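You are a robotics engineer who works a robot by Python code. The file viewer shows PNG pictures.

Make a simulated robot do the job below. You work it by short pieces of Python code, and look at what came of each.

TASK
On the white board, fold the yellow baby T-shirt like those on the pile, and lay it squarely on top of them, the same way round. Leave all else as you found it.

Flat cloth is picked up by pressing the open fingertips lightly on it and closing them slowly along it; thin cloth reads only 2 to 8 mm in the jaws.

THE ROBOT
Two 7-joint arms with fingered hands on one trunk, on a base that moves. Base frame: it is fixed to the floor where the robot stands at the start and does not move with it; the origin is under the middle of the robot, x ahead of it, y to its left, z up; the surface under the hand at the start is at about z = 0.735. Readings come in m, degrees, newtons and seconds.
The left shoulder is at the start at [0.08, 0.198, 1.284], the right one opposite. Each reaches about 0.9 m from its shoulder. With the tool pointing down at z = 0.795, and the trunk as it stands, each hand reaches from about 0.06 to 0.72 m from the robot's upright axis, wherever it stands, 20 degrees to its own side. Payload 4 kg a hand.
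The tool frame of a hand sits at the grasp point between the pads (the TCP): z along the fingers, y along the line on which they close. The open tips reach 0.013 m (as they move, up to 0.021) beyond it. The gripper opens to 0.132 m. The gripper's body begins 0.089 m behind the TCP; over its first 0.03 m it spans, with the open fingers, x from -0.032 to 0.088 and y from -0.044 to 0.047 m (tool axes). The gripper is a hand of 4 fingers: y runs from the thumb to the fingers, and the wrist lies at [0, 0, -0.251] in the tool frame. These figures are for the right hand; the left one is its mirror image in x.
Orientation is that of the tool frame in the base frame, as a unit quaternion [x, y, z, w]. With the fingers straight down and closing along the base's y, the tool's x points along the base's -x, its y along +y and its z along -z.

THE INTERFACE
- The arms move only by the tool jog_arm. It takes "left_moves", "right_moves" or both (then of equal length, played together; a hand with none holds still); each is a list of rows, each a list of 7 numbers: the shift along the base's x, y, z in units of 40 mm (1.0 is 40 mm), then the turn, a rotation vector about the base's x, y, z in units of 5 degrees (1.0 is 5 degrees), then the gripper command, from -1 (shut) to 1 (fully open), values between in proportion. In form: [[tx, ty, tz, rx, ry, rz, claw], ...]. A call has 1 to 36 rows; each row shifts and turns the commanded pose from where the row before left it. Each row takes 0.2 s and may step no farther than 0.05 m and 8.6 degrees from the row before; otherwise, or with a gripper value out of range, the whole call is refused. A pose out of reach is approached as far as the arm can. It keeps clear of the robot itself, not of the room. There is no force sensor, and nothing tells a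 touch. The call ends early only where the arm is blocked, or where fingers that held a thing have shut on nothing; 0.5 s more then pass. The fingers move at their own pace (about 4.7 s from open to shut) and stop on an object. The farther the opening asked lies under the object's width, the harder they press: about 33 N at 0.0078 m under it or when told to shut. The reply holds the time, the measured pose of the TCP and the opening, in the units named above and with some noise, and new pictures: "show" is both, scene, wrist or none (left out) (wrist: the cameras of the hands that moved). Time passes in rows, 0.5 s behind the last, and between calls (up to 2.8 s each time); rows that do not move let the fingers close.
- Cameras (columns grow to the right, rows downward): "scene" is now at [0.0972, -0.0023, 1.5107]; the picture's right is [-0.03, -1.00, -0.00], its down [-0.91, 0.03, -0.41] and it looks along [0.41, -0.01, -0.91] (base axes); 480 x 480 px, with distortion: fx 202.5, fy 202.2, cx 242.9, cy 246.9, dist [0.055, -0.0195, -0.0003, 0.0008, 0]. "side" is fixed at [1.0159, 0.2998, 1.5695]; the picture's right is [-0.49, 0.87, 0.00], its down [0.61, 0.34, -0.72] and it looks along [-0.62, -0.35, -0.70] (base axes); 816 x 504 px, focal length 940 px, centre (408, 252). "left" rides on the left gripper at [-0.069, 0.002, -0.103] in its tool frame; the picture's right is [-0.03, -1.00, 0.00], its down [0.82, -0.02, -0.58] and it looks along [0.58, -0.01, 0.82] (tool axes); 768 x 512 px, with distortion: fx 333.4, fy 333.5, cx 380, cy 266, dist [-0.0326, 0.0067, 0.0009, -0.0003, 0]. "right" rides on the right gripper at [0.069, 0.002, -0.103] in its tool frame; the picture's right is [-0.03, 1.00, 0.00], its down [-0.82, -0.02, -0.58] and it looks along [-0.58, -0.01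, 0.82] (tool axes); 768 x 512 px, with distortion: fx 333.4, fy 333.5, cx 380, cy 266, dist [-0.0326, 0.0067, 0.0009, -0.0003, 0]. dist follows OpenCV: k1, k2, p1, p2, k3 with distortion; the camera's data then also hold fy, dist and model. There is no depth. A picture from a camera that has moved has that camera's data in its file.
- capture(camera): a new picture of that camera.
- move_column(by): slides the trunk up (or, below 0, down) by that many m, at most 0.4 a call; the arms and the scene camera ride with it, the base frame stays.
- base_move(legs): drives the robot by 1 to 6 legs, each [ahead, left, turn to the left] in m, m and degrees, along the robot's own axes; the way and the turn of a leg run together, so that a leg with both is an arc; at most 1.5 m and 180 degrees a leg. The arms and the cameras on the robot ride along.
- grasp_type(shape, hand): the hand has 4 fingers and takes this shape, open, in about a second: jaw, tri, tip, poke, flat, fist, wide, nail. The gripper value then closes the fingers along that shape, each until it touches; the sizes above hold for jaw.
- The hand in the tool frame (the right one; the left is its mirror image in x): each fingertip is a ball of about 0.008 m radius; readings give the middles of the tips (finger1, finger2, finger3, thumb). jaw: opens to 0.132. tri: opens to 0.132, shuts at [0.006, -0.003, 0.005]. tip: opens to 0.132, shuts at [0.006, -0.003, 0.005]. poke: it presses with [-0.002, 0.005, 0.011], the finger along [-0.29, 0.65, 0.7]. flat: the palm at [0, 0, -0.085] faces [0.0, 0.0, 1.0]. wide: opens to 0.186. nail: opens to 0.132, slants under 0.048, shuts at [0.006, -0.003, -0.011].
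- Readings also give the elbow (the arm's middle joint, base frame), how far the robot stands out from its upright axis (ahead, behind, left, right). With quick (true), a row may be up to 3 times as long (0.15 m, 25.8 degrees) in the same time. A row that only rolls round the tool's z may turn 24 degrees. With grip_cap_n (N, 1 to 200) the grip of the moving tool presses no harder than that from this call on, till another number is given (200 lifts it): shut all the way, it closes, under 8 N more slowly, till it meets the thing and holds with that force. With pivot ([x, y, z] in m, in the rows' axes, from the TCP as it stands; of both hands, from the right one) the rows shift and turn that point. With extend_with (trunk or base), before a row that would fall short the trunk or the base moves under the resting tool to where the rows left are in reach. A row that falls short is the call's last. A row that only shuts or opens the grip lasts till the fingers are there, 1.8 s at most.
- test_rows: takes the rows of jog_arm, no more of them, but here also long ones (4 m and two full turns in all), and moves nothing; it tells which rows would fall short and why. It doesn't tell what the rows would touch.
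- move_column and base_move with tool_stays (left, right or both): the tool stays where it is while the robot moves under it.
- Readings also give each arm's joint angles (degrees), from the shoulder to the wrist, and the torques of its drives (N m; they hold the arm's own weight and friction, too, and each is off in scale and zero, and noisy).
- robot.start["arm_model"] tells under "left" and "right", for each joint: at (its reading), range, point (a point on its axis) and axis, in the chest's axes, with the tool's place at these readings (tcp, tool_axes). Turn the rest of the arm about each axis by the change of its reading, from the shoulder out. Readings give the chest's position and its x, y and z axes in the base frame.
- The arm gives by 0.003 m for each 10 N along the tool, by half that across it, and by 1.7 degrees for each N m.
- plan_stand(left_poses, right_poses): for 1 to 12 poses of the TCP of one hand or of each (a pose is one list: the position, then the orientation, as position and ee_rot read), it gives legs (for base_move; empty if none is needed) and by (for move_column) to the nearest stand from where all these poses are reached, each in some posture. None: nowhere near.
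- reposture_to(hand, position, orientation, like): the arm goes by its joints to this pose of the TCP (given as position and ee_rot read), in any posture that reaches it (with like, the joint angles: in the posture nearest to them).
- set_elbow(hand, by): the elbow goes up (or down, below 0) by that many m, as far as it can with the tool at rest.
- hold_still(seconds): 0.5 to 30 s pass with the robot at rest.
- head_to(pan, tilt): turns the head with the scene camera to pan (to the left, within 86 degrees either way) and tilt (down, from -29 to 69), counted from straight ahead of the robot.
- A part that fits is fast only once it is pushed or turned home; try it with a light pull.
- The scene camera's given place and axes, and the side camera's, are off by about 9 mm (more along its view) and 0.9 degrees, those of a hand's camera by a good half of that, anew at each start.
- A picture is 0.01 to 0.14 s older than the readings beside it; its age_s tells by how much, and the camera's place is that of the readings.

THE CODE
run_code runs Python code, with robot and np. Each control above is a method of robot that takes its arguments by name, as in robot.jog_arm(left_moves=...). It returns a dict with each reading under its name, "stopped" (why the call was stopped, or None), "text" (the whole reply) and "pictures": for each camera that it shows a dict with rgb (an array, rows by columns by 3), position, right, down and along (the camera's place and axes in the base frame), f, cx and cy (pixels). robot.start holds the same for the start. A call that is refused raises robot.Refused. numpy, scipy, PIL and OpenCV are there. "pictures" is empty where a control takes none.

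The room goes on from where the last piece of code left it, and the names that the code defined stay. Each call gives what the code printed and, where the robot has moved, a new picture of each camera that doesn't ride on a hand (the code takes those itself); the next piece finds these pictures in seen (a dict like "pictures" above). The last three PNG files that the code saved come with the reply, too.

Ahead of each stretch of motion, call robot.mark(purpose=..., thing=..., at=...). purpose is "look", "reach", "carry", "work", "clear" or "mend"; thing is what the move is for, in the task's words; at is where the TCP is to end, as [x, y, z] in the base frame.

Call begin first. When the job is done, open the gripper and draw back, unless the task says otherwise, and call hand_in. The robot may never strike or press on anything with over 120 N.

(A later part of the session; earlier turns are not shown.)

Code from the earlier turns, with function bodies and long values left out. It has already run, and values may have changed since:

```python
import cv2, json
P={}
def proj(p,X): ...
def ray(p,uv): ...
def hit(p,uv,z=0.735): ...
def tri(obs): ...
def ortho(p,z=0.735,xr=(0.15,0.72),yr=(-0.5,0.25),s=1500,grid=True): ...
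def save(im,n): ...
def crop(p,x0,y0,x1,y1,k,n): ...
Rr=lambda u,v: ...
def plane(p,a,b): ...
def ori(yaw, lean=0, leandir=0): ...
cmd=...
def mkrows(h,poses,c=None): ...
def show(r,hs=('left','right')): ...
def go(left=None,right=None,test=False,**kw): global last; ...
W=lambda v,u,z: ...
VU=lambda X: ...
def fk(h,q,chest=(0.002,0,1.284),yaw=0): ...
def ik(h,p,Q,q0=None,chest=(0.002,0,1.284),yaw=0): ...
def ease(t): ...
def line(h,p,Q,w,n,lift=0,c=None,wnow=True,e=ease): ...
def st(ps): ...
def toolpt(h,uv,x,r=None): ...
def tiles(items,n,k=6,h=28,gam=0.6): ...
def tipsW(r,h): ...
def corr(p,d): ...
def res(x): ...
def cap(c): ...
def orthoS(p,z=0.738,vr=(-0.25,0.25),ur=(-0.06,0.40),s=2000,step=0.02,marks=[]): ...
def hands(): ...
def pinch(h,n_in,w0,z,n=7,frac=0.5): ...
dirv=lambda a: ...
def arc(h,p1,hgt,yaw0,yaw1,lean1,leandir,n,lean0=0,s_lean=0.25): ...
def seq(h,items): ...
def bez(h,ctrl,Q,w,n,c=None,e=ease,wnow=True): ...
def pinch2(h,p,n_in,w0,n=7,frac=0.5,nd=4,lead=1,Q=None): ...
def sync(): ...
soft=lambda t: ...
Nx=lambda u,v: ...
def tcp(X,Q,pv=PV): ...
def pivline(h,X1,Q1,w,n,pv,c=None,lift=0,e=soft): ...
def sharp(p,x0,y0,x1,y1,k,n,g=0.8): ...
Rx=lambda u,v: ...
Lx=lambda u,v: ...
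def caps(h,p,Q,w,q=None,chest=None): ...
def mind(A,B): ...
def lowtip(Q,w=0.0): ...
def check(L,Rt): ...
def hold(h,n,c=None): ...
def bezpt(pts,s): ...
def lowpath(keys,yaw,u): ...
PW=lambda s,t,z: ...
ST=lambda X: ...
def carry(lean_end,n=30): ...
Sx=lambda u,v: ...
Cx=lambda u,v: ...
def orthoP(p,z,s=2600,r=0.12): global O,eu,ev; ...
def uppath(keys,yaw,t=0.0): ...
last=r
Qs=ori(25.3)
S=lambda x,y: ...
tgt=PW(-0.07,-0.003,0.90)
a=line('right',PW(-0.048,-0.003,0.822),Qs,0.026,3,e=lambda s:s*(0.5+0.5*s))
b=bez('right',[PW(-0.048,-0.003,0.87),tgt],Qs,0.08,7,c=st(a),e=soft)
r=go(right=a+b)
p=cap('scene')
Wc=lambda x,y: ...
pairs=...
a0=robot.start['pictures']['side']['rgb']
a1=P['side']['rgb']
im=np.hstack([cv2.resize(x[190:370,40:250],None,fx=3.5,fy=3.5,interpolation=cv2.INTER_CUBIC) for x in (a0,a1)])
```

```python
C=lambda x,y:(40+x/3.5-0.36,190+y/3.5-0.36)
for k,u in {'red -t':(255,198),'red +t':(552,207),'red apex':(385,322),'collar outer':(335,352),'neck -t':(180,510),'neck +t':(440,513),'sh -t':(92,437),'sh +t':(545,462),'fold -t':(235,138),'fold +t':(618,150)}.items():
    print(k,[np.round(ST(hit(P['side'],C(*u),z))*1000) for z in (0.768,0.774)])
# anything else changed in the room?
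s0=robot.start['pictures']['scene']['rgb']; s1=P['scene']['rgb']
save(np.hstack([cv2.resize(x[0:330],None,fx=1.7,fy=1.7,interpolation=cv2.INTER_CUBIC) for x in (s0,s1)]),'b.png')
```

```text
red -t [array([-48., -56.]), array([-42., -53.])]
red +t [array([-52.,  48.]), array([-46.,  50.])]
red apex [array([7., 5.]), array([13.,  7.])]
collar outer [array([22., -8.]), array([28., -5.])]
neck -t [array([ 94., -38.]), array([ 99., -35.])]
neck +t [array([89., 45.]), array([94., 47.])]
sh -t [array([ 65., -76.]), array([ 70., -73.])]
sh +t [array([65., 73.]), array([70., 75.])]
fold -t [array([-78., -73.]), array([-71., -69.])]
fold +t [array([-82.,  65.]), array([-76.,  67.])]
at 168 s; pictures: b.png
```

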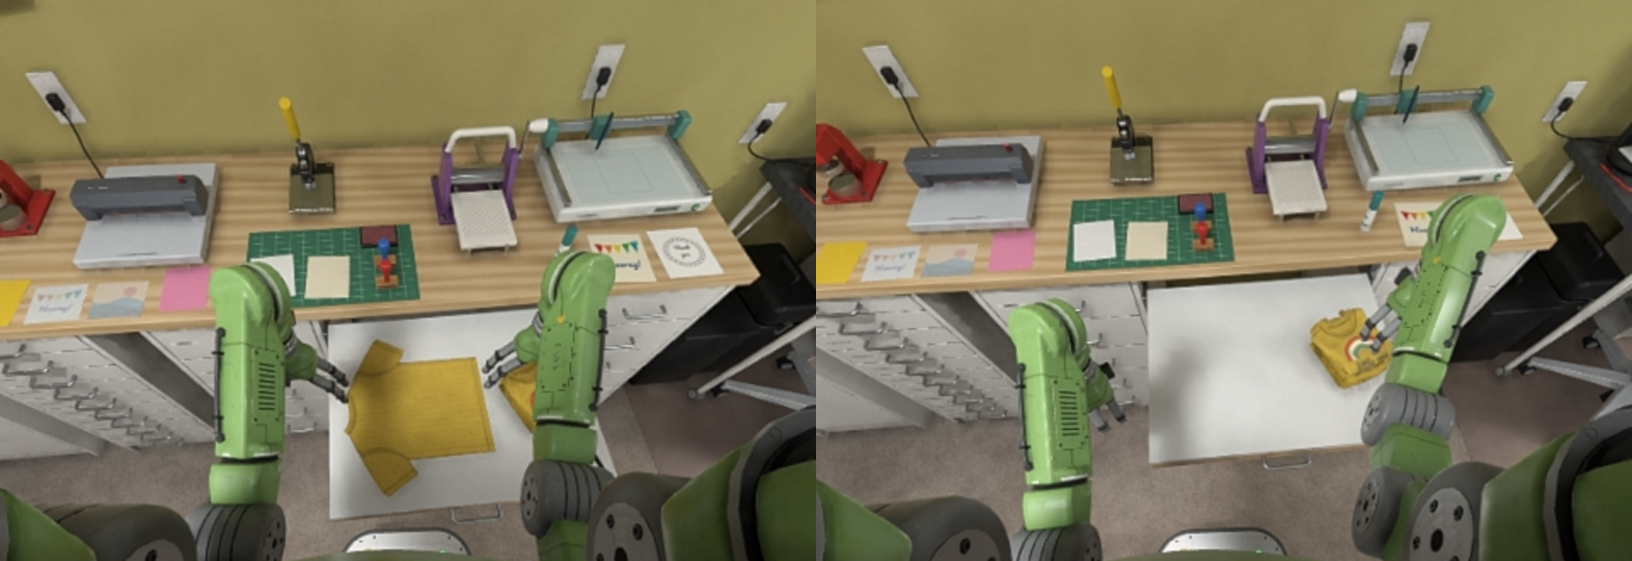

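```python
tgt=np.array([0.29,-0.40,0.885])
print(ik('right',tgt,Qs,np.array(last['right_joint angles']),np.array(last['chest position']),0.2))
robot.mark(purpose='clear',thing='yellow baby T-shirt',at=list(tgt))
n=12
Lh=[(cmd['left']['p'],cmd['left']['R'],0.095)]*n
r=go(left=Lh,right=line('right',tgt,Qs,0.132,n))
p=cap('side'); sharp(p,20,150,300,380,4,'a.png')
p=cap('scene'); sharp(p,280,165,360,245,12,'b.png')
```

```text
(array([ 31.2227, -14.1445,  59.6989,  71.5117, 109.0102, 160.4071,
       -37.2952]), np.float64(0.0005567782760420712), np.float64(7.724822162961308e-05))
t 170.5 stopped None
left [0.272  0.2207 0.8708] err mm [0. 0. 0.] rot [0. 0. 0.] w 0.0911
  tips [[-0.0174, 0.056, 0.0046], [0.0177, 0.0554, 0.0056], [0.0178, -0.0552, 0.0061], [-0.0178, -0.0549, 0.0049]] z [0.8664 0.8653 0.8645 0.8658]
  q [4.2, -39.5, 76.5, 74.3, 122.4, 144.9, -32.0] tau [-0.31, 4.34, 10.0, 5.0, 0.05, -0.01, 0.04]
right [ 0.2901 -0.4     0.8849] err mm [ 0.1  0.  -0.1] rot [ 0.1  0.2 -0. ] w 0.1319
  tips [[0.0185, 0.0736, 0.0053], [-0.0182, 0.0735, 0.0057], [-0.0183, -0.074, 0.0061], [0.0179, -0.0739, 0.0061]] z [0.8799 0.8793 0.8785 0.8787]
  q [31.2, -13.8, 59.0, 71.5, 109.6, 159.7, -36.6] tau [-0.71, 10.7, 13.69, 6.57, -0.19, 0.12, 0.05]
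at 171 s; pictures: scene, side, a.png, b.png
```

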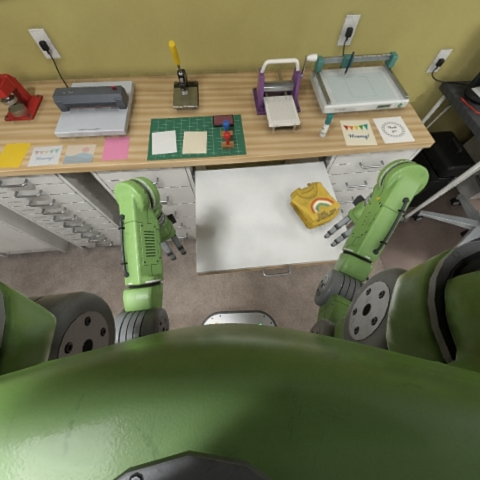

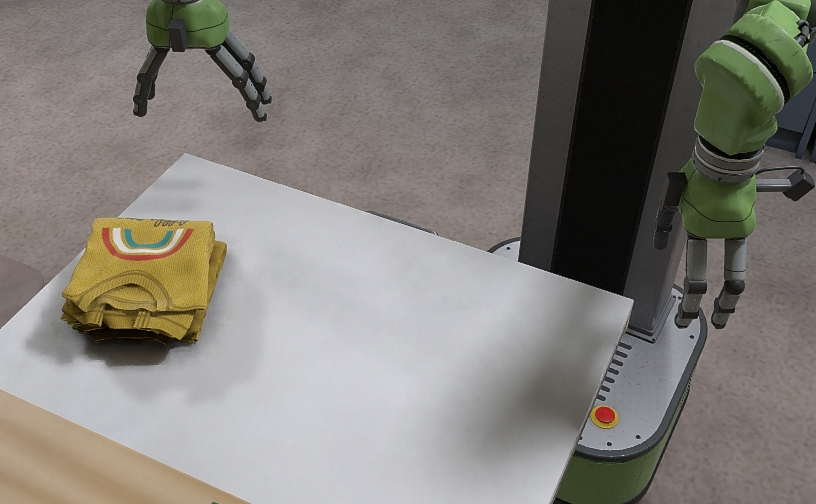

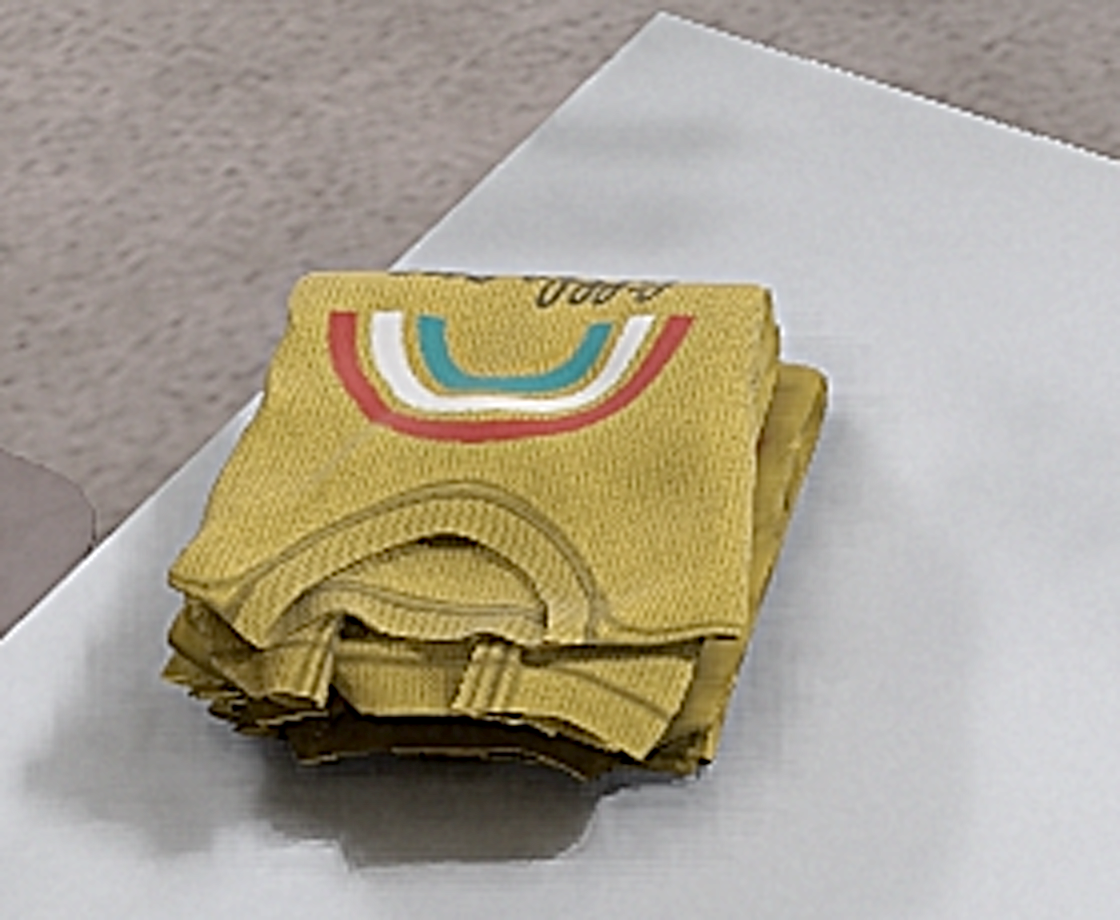

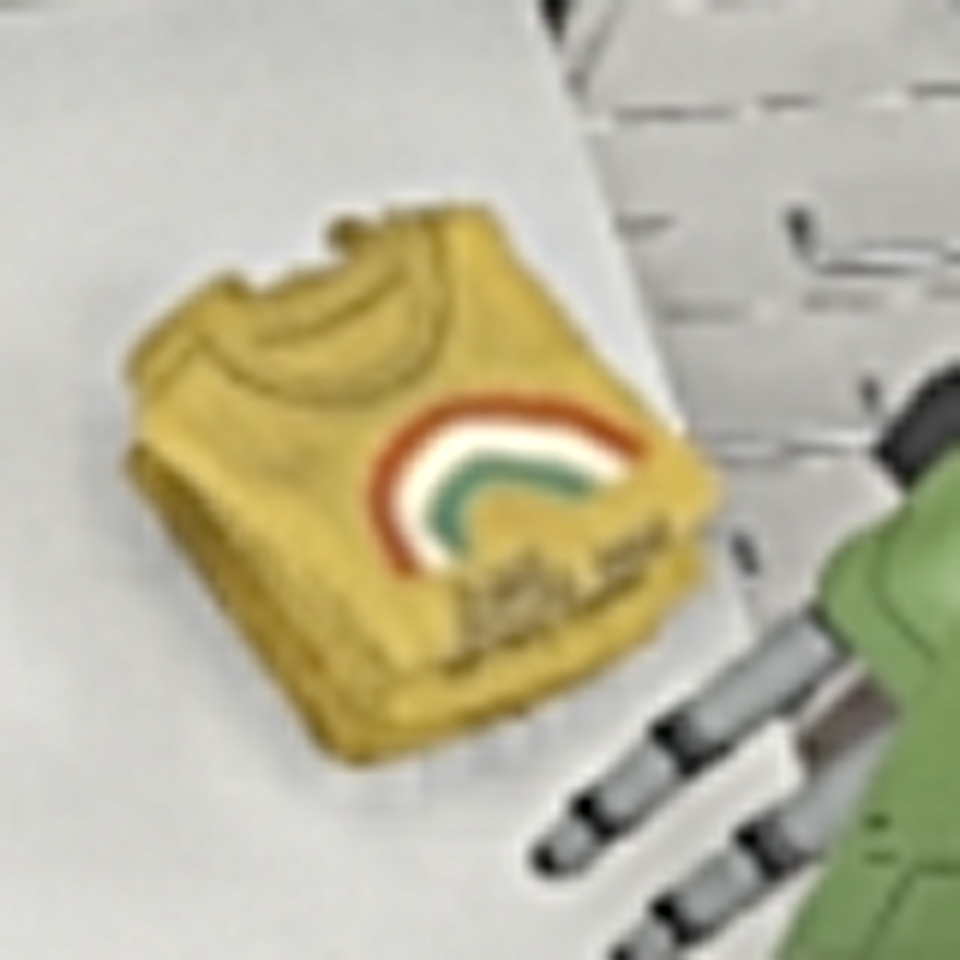

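Request:
hand_in()

```text
Handed in.
```

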